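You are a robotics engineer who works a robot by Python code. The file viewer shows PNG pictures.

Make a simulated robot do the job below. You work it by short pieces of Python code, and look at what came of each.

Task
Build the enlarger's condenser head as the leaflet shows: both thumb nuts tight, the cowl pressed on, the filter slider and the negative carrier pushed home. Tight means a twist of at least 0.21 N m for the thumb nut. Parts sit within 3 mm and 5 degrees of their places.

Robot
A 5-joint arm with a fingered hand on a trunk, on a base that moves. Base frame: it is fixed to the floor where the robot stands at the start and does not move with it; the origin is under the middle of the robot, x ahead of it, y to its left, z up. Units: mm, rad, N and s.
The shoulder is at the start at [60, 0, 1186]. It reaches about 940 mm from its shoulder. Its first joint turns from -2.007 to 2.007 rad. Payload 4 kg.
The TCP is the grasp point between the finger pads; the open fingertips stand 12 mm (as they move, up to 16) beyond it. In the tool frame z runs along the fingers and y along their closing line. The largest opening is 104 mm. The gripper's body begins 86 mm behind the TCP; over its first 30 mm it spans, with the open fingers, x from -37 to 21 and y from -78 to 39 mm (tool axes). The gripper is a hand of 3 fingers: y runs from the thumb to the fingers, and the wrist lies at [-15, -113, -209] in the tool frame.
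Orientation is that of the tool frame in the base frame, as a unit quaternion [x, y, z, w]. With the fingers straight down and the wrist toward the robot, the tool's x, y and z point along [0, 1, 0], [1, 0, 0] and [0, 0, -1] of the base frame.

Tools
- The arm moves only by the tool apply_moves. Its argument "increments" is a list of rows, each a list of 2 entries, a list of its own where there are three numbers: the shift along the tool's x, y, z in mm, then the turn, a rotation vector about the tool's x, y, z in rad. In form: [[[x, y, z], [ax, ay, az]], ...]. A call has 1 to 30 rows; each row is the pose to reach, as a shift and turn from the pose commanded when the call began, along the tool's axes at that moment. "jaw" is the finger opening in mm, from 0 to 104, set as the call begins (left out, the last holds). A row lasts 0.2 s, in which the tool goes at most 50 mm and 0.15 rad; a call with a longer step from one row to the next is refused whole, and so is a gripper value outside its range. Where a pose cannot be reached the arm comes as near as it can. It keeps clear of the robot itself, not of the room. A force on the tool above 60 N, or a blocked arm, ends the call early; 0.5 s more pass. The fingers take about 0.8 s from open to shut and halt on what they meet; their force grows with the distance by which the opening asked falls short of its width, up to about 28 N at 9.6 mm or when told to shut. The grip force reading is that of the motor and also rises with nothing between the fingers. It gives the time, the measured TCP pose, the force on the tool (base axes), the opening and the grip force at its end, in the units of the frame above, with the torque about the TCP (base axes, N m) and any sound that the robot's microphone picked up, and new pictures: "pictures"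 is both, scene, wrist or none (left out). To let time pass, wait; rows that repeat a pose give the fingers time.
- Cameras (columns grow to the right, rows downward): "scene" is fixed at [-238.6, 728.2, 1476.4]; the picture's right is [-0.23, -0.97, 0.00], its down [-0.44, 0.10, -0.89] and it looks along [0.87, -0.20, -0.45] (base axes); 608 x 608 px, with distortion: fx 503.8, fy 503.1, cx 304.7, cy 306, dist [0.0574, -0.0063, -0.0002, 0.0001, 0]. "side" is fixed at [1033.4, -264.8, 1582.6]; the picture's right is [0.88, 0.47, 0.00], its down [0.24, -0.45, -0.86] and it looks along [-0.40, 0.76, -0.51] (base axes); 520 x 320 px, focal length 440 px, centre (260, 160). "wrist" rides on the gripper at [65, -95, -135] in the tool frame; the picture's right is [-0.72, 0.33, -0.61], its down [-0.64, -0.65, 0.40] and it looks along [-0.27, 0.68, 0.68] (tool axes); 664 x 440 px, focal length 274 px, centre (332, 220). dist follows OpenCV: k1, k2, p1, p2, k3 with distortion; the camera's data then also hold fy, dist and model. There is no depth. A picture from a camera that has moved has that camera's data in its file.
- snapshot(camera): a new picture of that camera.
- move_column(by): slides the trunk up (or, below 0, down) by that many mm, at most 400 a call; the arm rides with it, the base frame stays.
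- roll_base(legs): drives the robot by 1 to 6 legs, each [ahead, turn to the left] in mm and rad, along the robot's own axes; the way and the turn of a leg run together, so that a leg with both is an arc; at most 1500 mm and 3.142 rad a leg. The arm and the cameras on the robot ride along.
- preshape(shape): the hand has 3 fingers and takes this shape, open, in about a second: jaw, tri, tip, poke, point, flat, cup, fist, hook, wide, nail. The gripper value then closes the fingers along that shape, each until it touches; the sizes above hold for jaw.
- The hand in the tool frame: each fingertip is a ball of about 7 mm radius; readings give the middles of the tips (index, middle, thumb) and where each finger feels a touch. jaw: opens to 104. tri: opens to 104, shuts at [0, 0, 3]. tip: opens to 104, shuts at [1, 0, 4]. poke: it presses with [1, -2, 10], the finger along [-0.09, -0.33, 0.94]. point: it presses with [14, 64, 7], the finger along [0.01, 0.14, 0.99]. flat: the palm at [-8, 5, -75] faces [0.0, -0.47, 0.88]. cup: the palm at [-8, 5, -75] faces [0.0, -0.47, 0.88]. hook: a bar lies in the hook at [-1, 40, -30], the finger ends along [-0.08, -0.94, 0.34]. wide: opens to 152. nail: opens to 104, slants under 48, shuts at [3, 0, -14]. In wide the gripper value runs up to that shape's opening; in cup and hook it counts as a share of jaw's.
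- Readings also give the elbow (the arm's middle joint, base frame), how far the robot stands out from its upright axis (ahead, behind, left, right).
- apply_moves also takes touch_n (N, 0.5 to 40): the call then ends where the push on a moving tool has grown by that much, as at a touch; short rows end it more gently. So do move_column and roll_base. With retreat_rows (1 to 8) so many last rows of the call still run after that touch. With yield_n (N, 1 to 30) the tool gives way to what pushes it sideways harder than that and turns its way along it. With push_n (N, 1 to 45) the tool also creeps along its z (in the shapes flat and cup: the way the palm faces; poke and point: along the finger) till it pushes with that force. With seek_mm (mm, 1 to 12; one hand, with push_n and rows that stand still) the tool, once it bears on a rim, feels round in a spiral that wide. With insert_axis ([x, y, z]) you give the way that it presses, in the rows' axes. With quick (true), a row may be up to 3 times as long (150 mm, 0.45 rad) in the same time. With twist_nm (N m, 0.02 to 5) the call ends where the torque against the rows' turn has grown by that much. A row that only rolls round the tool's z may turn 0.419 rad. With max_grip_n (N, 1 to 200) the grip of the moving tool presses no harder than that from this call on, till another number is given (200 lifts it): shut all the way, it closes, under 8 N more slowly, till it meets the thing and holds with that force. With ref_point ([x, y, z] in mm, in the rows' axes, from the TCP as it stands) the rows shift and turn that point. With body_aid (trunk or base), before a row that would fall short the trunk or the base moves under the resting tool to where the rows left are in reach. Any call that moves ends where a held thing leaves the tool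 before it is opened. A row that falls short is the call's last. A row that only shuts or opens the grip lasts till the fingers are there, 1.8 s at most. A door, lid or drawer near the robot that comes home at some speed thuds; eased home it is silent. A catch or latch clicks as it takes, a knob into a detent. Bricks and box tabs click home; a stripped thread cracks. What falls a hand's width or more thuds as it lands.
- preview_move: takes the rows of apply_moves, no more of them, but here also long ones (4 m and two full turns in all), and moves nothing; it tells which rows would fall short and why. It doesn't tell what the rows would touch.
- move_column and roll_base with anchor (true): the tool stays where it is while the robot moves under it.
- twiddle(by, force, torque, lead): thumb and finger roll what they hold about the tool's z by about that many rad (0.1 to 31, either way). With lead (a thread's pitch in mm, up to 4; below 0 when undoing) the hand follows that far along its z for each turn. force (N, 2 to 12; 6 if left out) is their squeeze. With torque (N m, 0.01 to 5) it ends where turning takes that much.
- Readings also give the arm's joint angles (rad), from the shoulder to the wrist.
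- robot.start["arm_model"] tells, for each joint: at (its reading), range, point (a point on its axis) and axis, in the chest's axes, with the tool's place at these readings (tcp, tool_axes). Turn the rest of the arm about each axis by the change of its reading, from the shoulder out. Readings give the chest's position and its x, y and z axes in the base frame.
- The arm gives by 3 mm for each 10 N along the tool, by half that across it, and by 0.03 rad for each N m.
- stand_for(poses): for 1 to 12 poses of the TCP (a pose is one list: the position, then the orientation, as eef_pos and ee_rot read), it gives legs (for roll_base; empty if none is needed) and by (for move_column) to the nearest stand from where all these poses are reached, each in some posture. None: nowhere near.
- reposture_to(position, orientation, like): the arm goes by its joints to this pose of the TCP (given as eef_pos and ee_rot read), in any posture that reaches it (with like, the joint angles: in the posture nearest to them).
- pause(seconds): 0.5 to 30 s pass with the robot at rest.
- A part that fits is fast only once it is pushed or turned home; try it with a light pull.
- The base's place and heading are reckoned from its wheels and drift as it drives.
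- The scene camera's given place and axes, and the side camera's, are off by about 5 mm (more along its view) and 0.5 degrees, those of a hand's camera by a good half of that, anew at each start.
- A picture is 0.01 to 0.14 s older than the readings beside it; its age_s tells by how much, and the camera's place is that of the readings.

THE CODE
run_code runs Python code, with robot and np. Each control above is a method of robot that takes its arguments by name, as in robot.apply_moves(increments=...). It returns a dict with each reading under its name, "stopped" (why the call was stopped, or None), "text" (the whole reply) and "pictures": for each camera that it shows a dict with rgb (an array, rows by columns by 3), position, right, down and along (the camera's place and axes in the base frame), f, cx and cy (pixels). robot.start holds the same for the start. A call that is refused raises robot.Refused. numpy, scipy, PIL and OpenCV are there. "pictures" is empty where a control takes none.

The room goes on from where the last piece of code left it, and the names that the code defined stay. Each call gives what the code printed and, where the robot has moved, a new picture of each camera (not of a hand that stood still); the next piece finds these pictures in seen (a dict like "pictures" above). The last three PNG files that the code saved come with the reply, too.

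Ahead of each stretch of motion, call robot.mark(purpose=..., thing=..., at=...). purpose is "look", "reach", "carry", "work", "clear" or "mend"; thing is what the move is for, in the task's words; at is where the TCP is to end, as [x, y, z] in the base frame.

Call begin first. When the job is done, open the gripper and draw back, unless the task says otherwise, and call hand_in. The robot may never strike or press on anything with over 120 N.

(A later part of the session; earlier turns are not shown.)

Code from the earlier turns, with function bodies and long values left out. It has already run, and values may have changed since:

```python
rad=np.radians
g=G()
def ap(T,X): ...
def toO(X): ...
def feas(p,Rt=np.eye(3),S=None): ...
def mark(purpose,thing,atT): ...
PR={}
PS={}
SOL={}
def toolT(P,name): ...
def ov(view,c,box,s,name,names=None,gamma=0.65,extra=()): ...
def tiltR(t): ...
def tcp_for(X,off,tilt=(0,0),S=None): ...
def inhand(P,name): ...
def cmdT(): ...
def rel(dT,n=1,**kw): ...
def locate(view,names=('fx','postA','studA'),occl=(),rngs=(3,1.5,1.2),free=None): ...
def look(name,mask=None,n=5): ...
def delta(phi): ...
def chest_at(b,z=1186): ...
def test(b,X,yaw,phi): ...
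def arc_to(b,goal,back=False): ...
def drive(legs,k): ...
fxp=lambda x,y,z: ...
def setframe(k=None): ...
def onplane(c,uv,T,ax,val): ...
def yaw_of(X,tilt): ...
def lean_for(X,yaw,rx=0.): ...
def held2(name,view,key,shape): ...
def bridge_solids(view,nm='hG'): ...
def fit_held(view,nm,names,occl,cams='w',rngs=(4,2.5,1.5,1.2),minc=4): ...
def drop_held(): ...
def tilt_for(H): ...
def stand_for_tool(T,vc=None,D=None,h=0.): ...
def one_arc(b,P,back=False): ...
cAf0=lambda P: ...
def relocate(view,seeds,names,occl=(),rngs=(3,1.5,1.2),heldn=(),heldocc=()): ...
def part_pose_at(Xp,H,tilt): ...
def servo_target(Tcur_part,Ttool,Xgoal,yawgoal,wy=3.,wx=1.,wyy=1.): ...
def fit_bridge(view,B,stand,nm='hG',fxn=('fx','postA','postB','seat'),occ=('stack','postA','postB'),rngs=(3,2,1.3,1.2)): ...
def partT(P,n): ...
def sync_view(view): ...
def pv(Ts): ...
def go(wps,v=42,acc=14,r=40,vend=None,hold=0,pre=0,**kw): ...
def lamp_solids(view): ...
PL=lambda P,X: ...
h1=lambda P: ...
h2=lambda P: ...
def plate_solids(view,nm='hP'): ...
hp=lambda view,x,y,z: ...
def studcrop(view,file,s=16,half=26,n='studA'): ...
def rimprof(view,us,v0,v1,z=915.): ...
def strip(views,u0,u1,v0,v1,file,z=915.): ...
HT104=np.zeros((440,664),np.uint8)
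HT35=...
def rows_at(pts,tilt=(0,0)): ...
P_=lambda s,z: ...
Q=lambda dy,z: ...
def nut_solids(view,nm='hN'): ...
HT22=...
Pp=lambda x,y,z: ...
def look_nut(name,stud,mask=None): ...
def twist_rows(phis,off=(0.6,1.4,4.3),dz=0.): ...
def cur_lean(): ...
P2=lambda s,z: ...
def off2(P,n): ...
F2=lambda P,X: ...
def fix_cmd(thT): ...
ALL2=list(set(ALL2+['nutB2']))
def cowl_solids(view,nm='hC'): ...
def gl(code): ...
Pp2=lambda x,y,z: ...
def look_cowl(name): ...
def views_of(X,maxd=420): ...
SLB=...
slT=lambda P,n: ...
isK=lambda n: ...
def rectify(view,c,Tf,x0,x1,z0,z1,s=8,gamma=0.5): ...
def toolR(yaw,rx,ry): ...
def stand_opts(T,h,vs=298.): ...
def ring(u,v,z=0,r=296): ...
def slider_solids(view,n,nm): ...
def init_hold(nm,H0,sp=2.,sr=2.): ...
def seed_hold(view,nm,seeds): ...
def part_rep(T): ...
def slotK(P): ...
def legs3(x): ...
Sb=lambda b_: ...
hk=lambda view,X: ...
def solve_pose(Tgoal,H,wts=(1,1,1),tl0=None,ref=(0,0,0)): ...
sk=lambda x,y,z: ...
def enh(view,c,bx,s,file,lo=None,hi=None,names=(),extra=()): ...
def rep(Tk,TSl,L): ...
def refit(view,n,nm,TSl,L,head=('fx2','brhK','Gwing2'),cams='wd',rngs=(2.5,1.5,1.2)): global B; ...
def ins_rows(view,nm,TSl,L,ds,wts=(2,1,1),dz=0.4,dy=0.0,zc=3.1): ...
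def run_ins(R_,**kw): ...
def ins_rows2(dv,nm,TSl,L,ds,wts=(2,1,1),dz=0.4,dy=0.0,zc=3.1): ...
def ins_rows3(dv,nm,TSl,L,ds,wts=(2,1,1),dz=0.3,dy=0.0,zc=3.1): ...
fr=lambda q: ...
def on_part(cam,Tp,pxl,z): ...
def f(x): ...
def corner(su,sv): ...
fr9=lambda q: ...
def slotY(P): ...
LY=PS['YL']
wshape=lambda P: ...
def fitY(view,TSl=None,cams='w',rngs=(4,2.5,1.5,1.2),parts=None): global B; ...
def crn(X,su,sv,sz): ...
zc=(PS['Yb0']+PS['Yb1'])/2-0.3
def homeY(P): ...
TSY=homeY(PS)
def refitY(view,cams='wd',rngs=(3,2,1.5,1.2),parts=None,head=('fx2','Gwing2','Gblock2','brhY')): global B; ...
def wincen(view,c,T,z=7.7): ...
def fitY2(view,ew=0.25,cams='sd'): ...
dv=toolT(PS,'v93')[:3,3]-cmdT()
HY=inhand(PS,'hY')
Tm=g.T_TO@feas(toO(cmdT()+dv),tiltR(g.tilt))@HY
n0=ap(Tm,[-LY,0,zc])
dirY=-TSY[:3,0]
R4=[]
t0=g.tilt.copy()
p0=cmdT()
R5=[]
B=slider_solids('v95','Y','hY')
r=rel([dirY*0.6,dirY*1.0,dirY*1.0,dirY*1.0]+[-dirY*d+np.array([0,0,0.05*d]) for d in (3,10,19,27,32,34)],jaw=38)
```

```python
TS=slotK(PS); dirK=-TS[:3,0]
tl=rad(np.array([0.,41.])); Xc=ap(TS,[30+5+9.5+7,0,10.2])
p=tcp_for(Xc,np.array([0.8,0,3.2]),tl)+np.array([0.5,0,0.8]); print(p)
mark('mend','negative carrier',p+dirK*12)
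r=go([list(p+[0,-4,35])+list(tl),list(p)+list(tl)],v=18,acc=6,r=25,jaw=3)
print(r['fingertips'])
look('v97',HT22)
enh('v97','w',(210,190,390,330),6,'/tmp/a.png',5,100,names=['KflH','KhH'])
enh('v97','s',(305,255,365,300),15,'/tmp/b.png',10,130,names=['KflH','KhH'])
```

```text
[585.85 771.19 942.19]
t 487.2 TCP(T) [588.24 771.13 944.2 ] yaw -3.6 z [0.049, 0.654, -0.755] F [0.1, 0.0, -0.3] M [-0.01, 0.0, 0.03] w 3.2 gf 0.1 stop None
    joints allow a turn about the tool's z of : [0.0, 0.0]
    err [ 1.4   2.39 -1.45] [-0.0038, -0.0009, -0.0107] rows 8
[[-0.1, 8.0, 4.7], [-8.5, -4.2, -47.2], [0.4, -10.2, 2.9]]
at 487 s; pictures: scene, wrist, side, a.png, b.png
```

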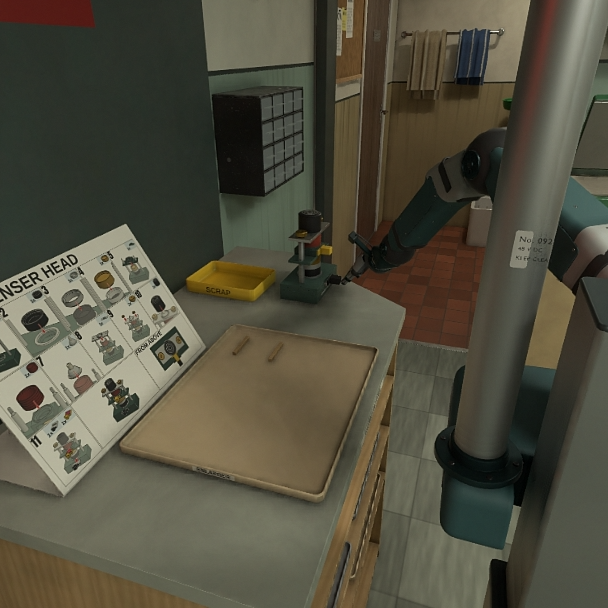

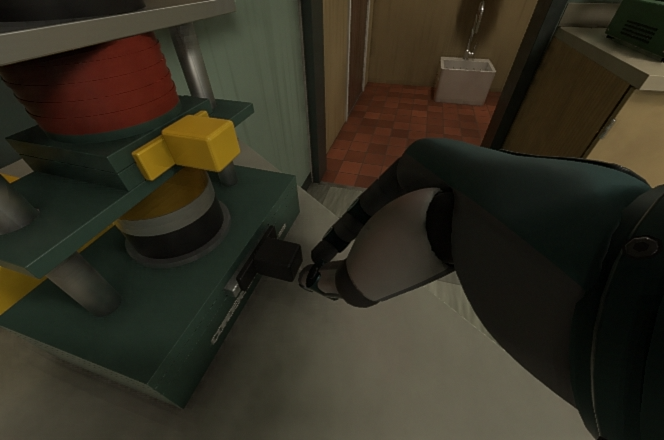

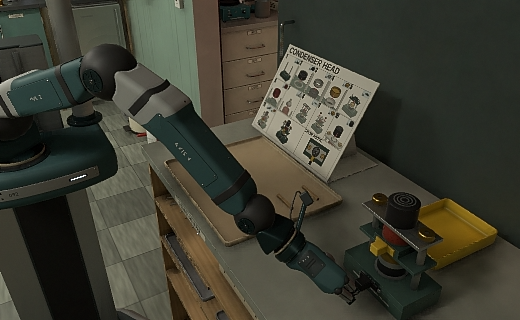

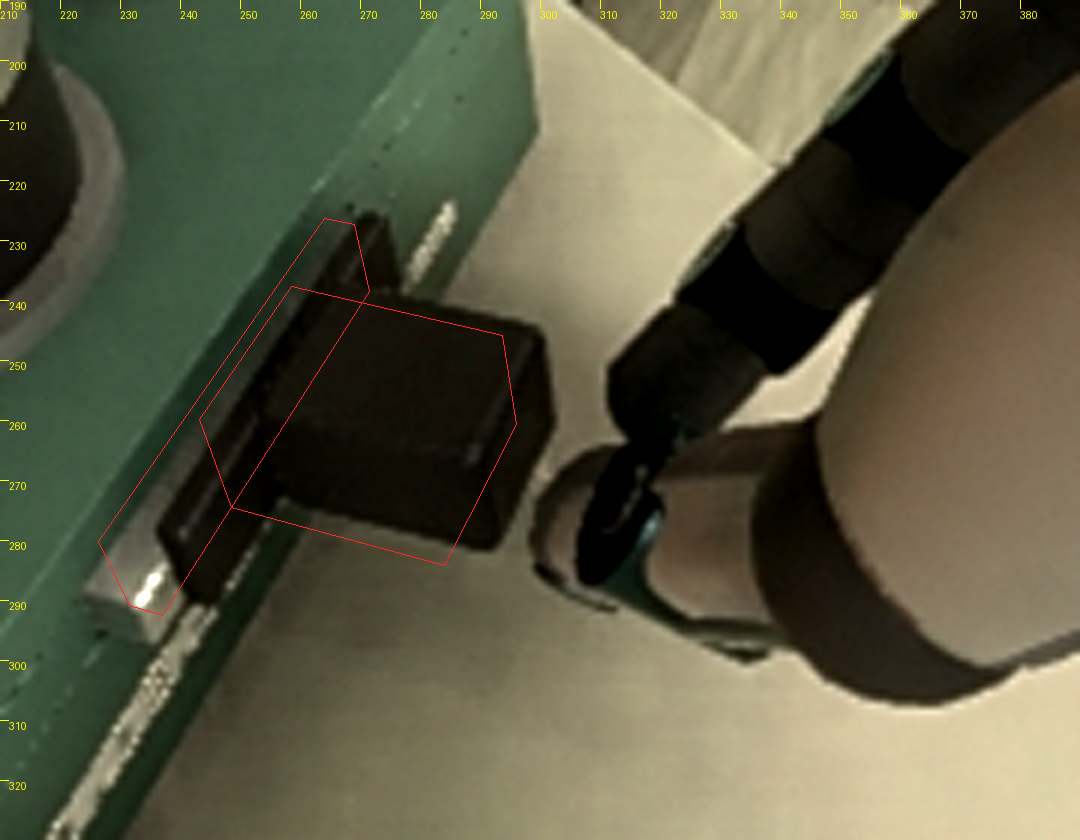

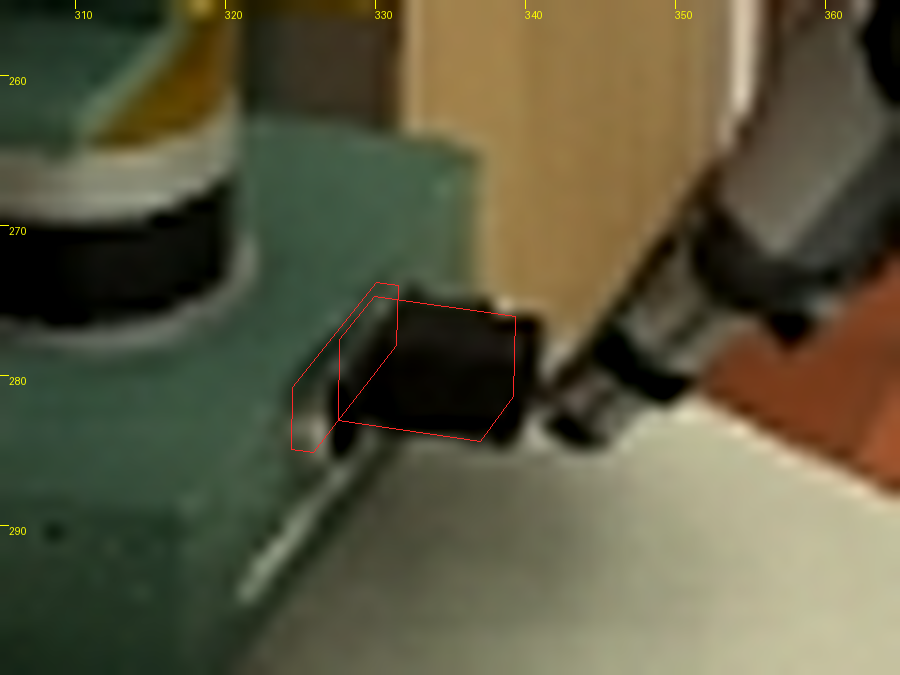

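```python
pts_=[dirK*d+np.array([-0.5,0,-1.5])*min(1,d/4) for d in [2,4,6,7.5,9,10,11,12,12.8,13.6,14.4,15.2,16]]
r=rel(pts_,touch_n=4.5)
print('F in T',g.T_TO[:3,:3]@np.array(r['ft_force']))
look('v98',HT22)
enh('v98','w',(210,190,390,330),6,'/tmp/a.png',5,100,names=['KflH','KhH'])
enh('v98','s',(305,255,365,300),15,'/tmp/b.png',10,130,names=['KflH','KhH'])
enh('v98','d',(335,250,415,320),12,'/tmp/c.png',names=['KflH','KhH','fx2'])
```

```text
t 490.5 TCP(T) [585.89 784.39 941.2 ] yaw -2.9 z [0.038, 0.656, -0.754] F [-1.8, -3.2, 0.9] M [-0.03, 0.0, -0.01] w 3.0 gf 0.1 stop stopped in row 13: the force on the tool changed by as much as was asked; the commanded pose now lies on the row's line, as far along as the tool got
    touch : [[6.0, 8.8, 8.0], None, [4.9, -9.7, 7.3]]
    joints allow a turn about the tool's z of : [0.0, 0.0]
    stopped in row 13 : the force on the tool changed by as much as was asked; the commanded pose now lies on the row's line, as far along as the tool got
    err [-1.77  0.27 -2.21] [-0.0037, 0.0016, -0.0048] rows 13
F in T [-0.07 -3.67  0.9 ]
at 491 s; pictures: scene, wrist, side, a.png, b.png, c.png
```

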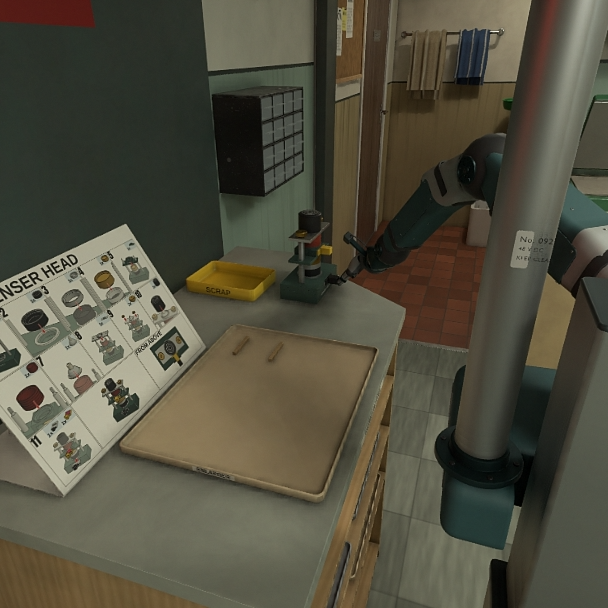

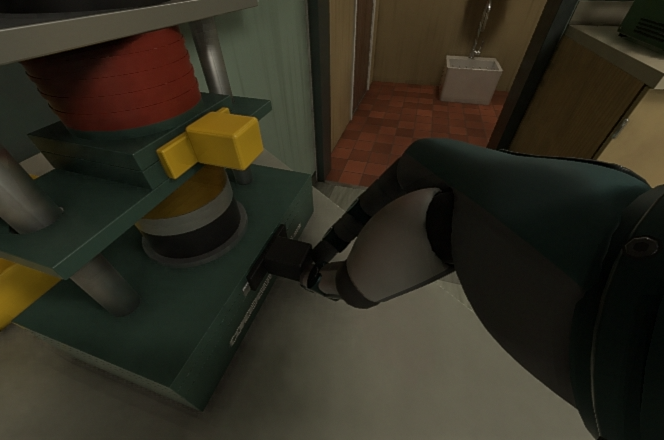

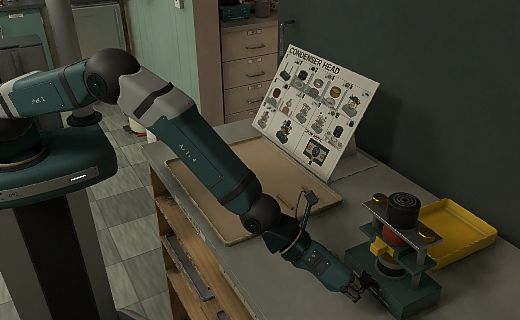

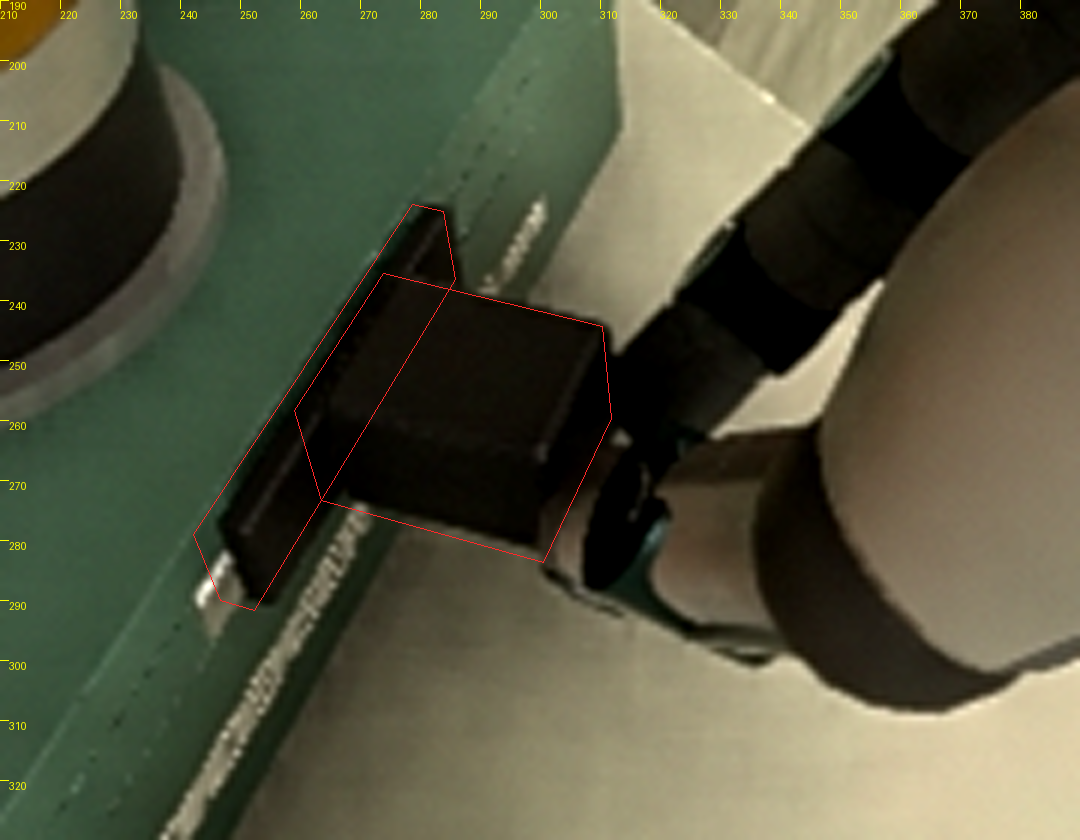

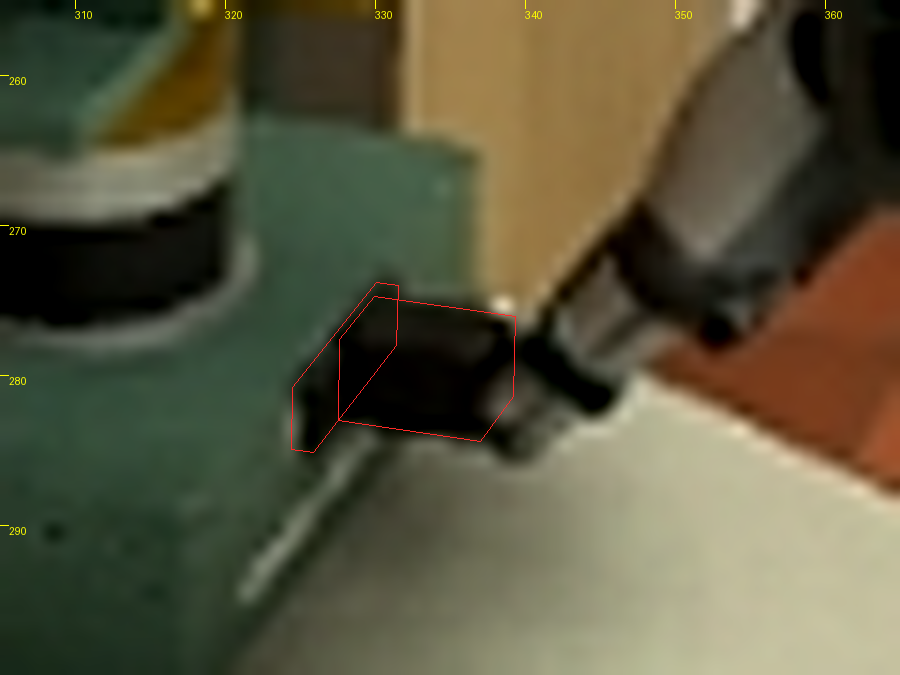

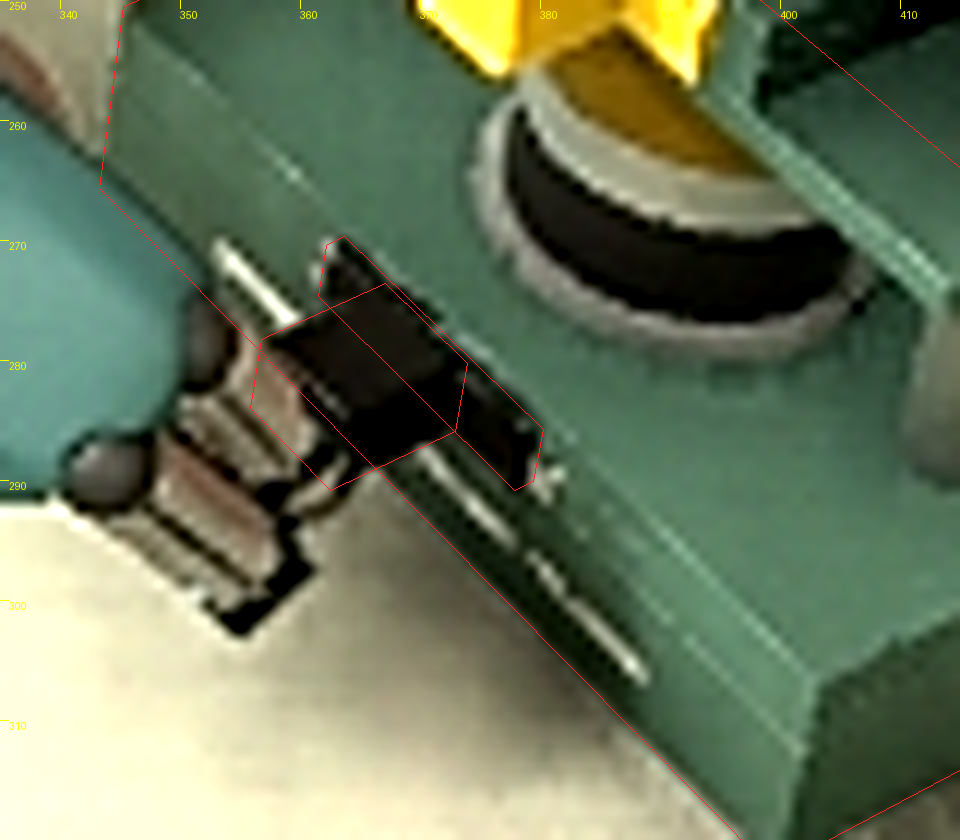

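```python
mark('clear','negative carrier',cmdT()-dirK*35+[0,0,8])
r=rel([-dirK*d+np.array([0,0,max(0,d-8)*0.3]) for d in (1.5,4,9,16,24,31,35)])
look('v99',HT22)
for i in range(3): PR[f'nv99_{i}'][1]=1.5
for i in range(3,6): PR[f'nv99_{i}'][1]=0.3
drop_held()
locate('v99',names=('fx2','Gwing2','Gblock2'),occl=ALL2+['KflH','KhH','YflH','YhH'],rngs=(4,2.5,1.5))
enh('v99','w',(60,70,330,330),3.8,'/tmp/a.png',5,110,names=['KflH','KhH','YflH','YhH','fx2'])
enh('v99','s',(280,200,360,310),9,'/tmp/b.png',10,130,names=['KflH','KhH','YflH','YhH'])
enh('v99','d',(335,185,450,320),7.5,'/tmp/c.png',10,150,names=['KflH','KhH','YflH','YhH'])
```

```text
t 492.4 TCP(T) [585.65 752.49 948.8 ] yaw -4.6 z [0.059, 0.653, -0.755] F [0.3, 0.3, -1.3] M [0.03, -0.02, 0.01] w 2.4 gf 0.0 stop None
    joints allow a turn about the tool's z of : [0.0, 0.0]
    err [2.03 0.38 2.43] [0.0, -0.0007, -0.012] rows 7
v99 {'fx2': 265, 'Gwing2': 136, 'Gblock2': 97} [np.float64(-0.48), np.float64(2.41), np.float64(-0.41), np.float64(-0.17), np.float64(0.24), np.float64(-0.2)]
at 492 s; pictures: scene, wrist, side, a.png, b.png, c.png
```

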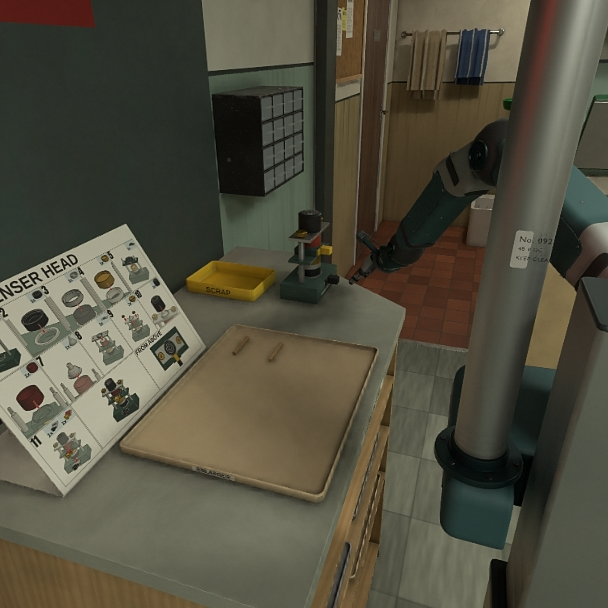

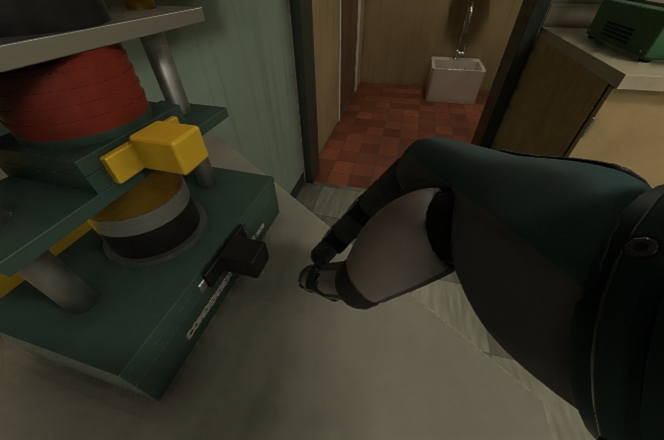

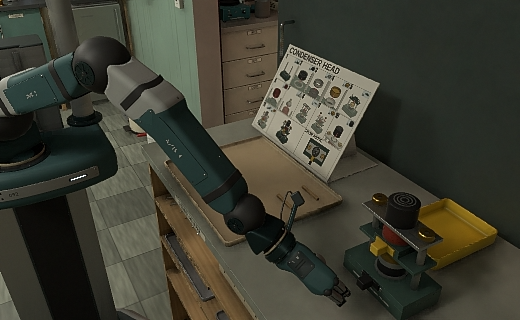

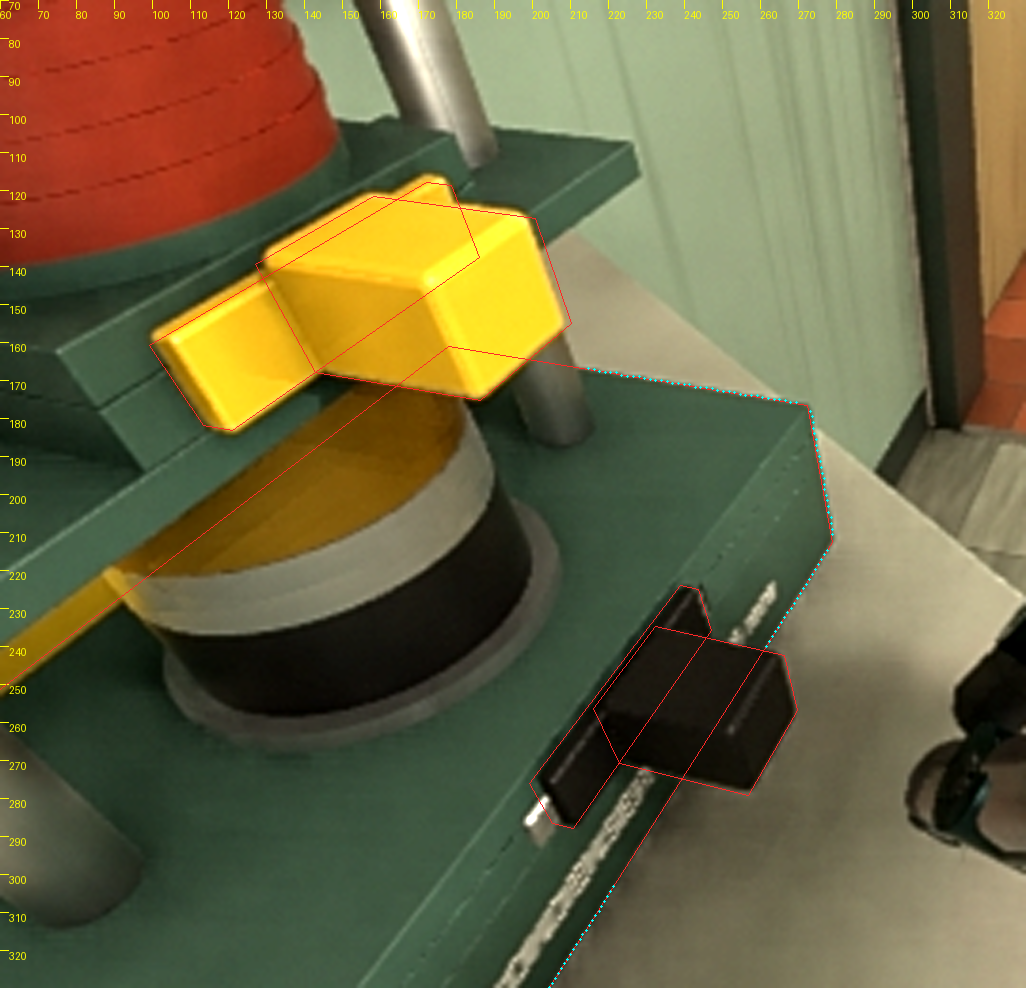

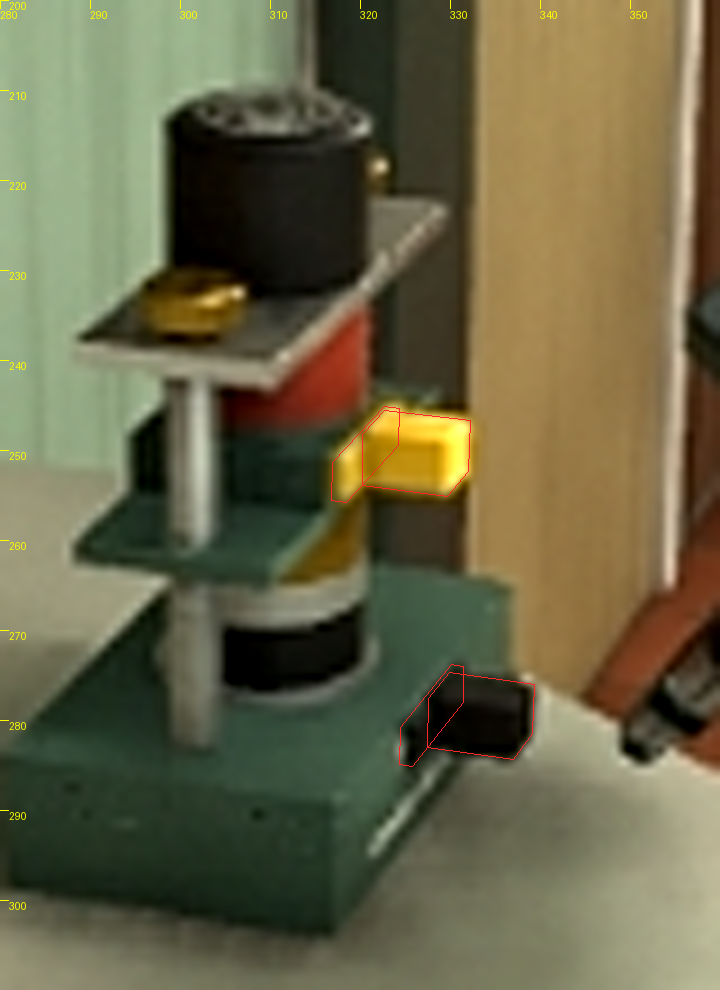

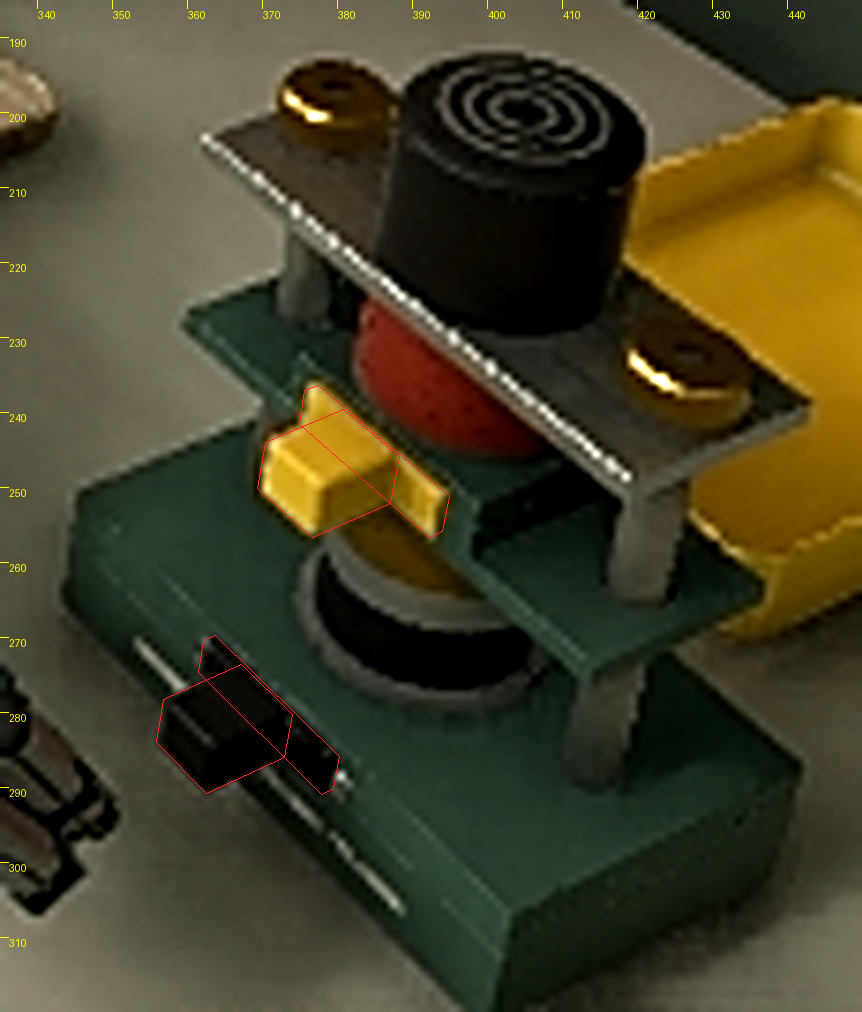

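```python
for n in ['postA2','studA2','nutA2','nutB2','R2','Pwing2','Pcollar2','stack2']:
    X=SOL[n](PS); print(n,np.round(X.min(0),1),np.round(X.max(0),1))
ov('v90','w',(0,70,280,340),3.6,'/tmp/a.png',['Pwing2','nutA2','nutB2','postA2','postB2'],gamma=0.5)
ov('v99','w',(0,0,260,160),4,'/tmp/b.png',['Pwing2','postB2','R2'],gamma=0.5)
ov('v89','w',(560,40,664,170),8,'/tmp/c.png',['Pwing2','nutA2','postA2'],gamma=0.5)
```

```text
postA2 [520.8 869.6 944.8] [ 534.9  883.7 1058.2]
studA2 [ 523.9  872.7 1058.2] [ 531.8  880.6 1078.8]
nutA2 [ 514.1  862.9 1069.8] [ 541.5  890.3 1079.7]
nutB2 [ 634.7  859.8 1069.8] [ 662.2  887.3 1079.7]
R2 [ 558.7  846.  1028. ] [ 617.4  904.7 1057.8]
Pwing2 [ 511.9  843.3 1059.6] [ 663.5  905.8 1065.9]
Pcollar2 [ 563.7  850.6 1065.9] [ 611.7  898.5 1071.6]
stack2 [559.6 846.5 948.3] [ 616.8  903.7 1000.5]
at 492 s; pictures: a.png, b.png, c.png
```

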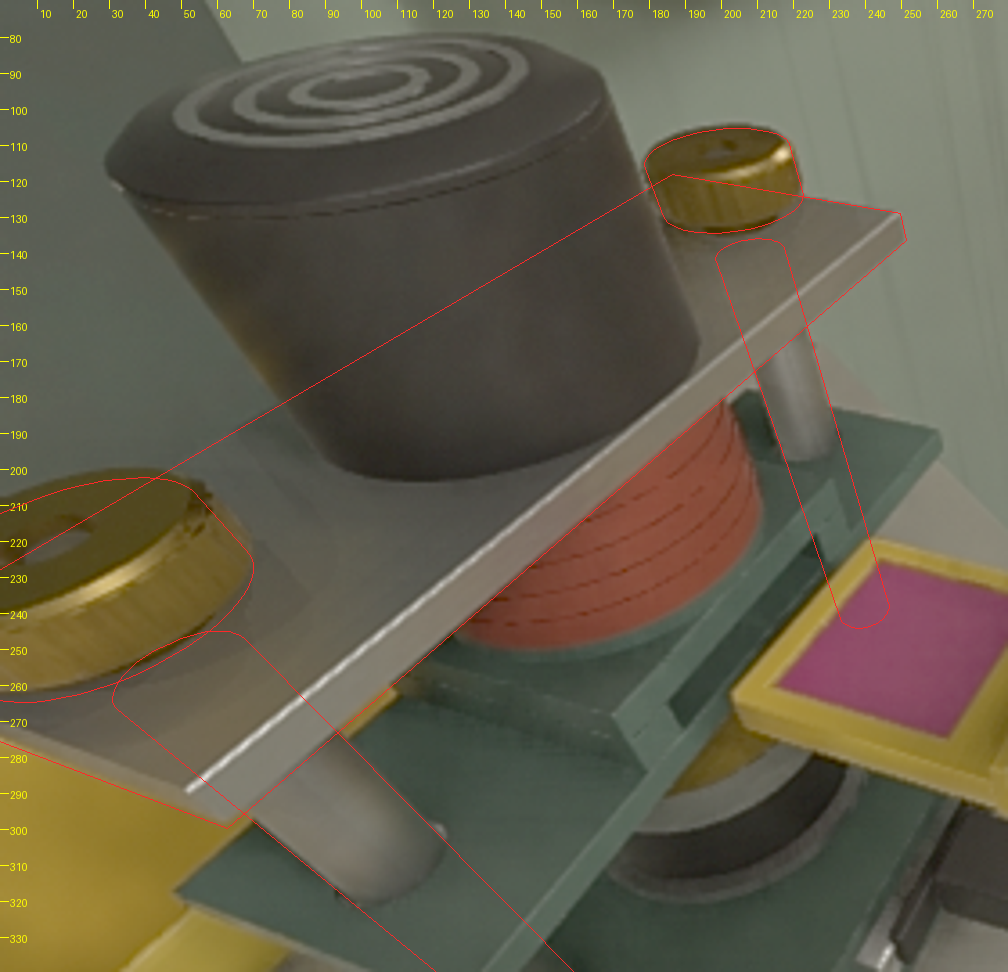

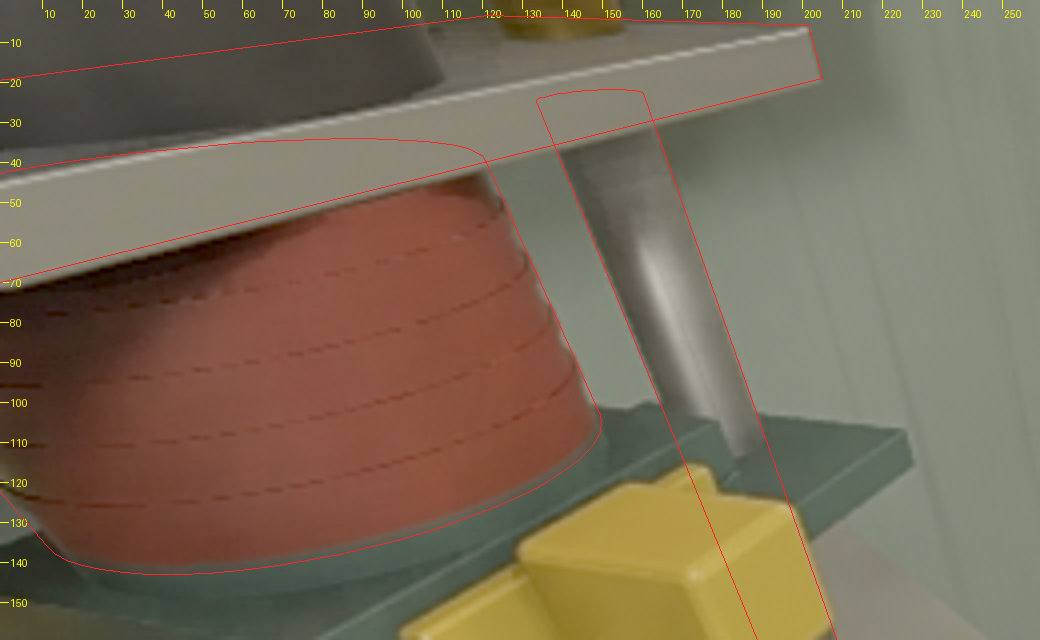

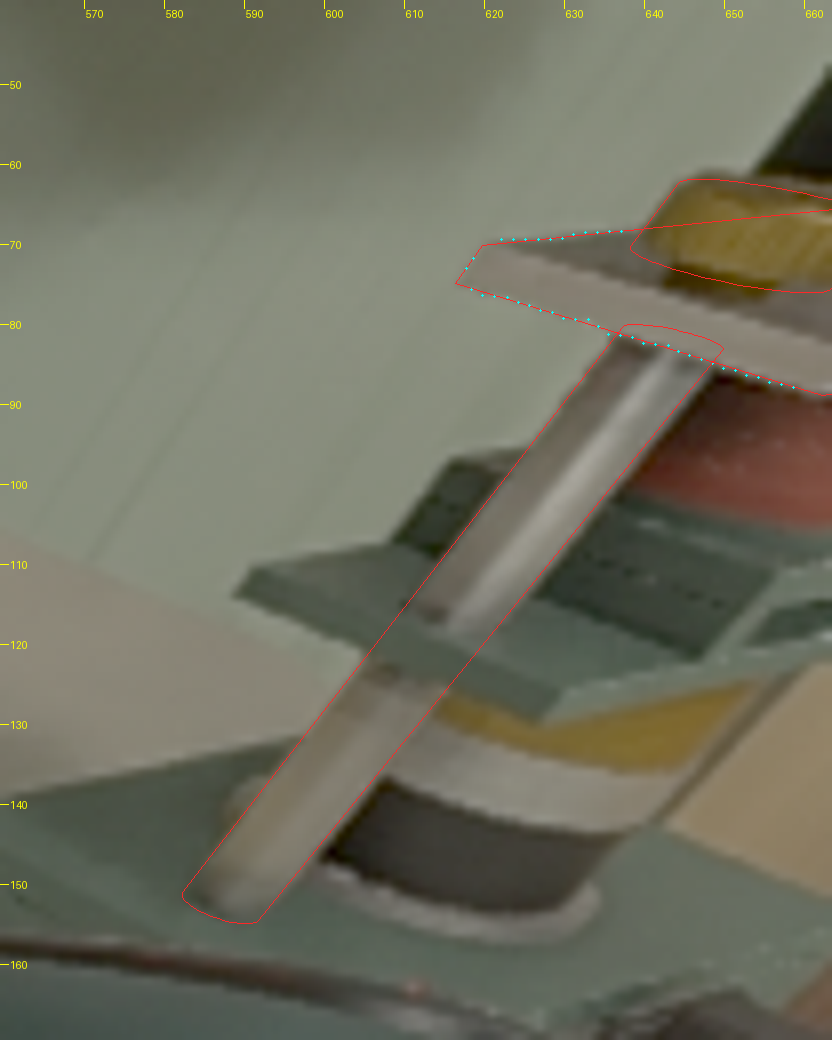

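```python
end=[470,620,1060]
mark('clear','condenser head',end)
r=go([[565,715,975,0,rad(41)],end+[0,rad(38)]],v=38,acc=10,r=50,jaw=104)
look('v100',HT104)
enh('v100','d',(335,185,450,320),7.5,'/tmp/c.png',10,150,names=['KflH','KhH','YflH','YhH','fx2'])
enh('v100','s',(270,200,360,310),9,'/tmp/b.png',10,130,names=['KflH','KhH','YflH','YhH'])
```

```text
t 494.5 TCP(T) [ 472.16  621.18 1057.8 ] yaw -6.6 z [0.08, 0.614, -0.785] F [0.5, -0.5, -0.4] M [-0.01, -0.01, 0.01] w 98.3 gf 0.1 stop None
    joints allow a turn about the tool's z of : [0.0, 0.0]
    err [-0.22  2.    2.62] [-0.0043, 0.0044, -0.0126] rows 9
at 495 s; pictures: scene, wrist, side, c.png, b.png
```

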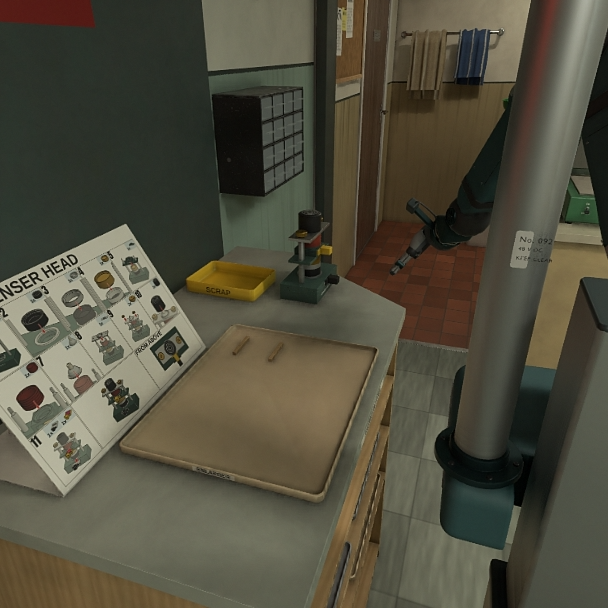

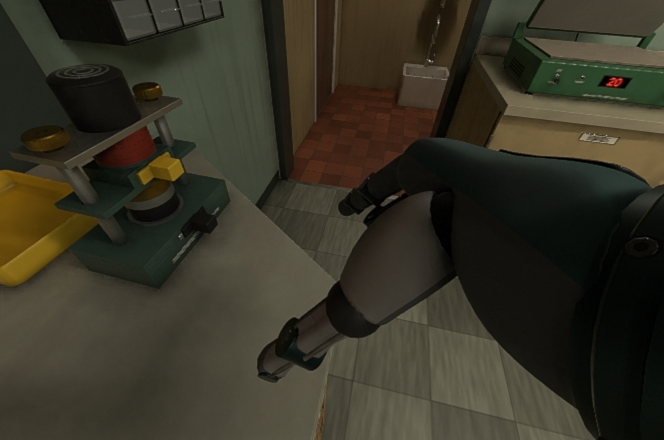

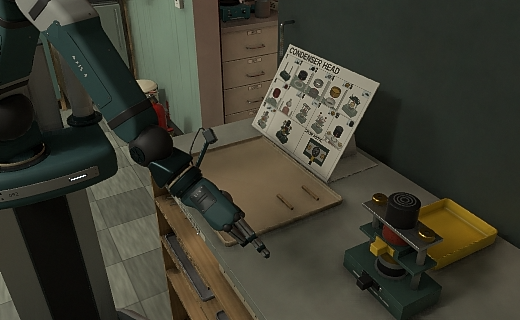

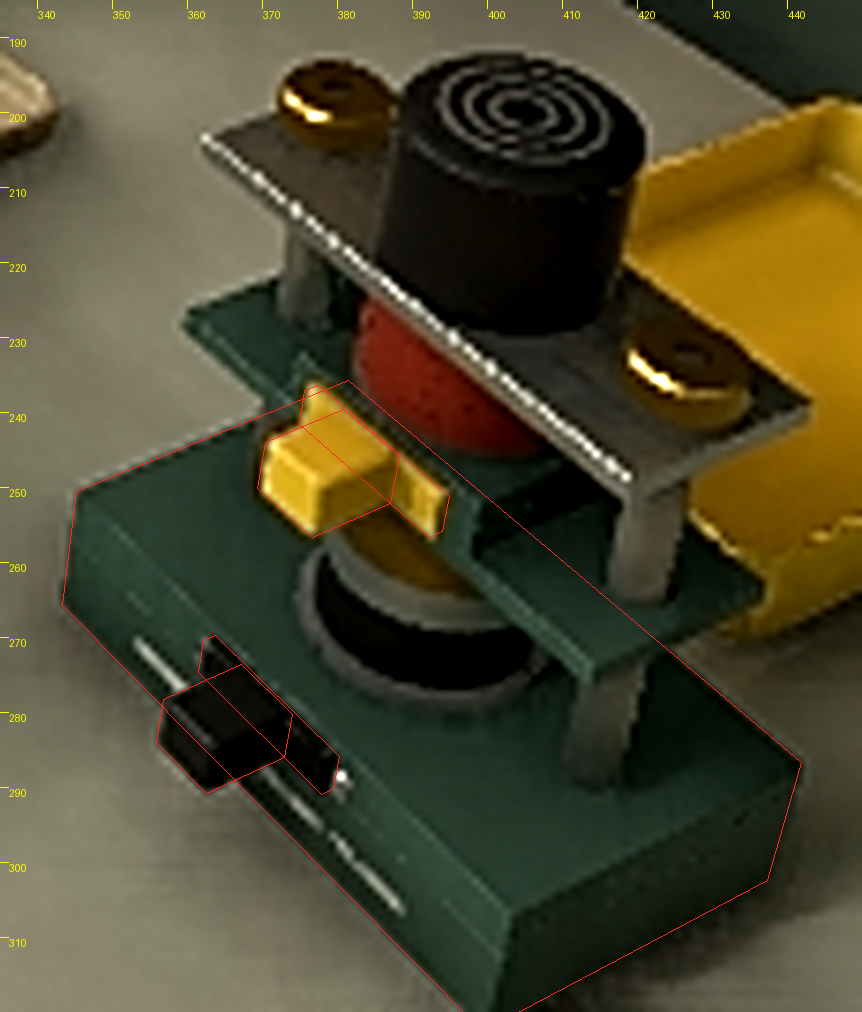

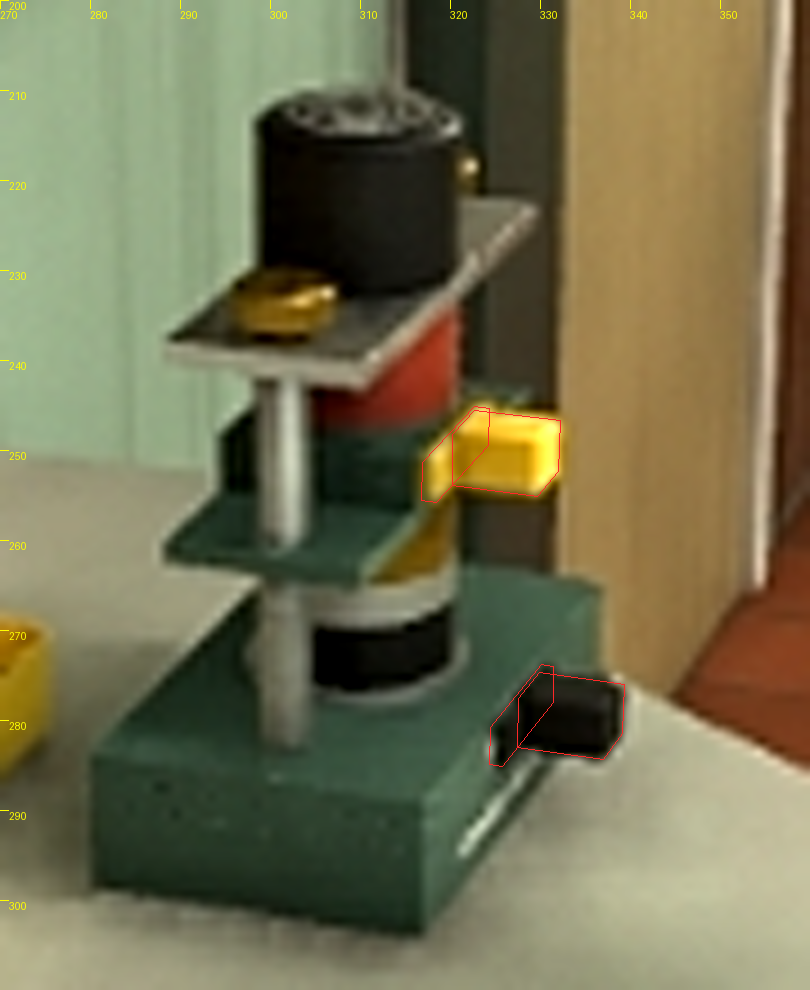

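Request:
hand_in()

```text
Handed in.
```

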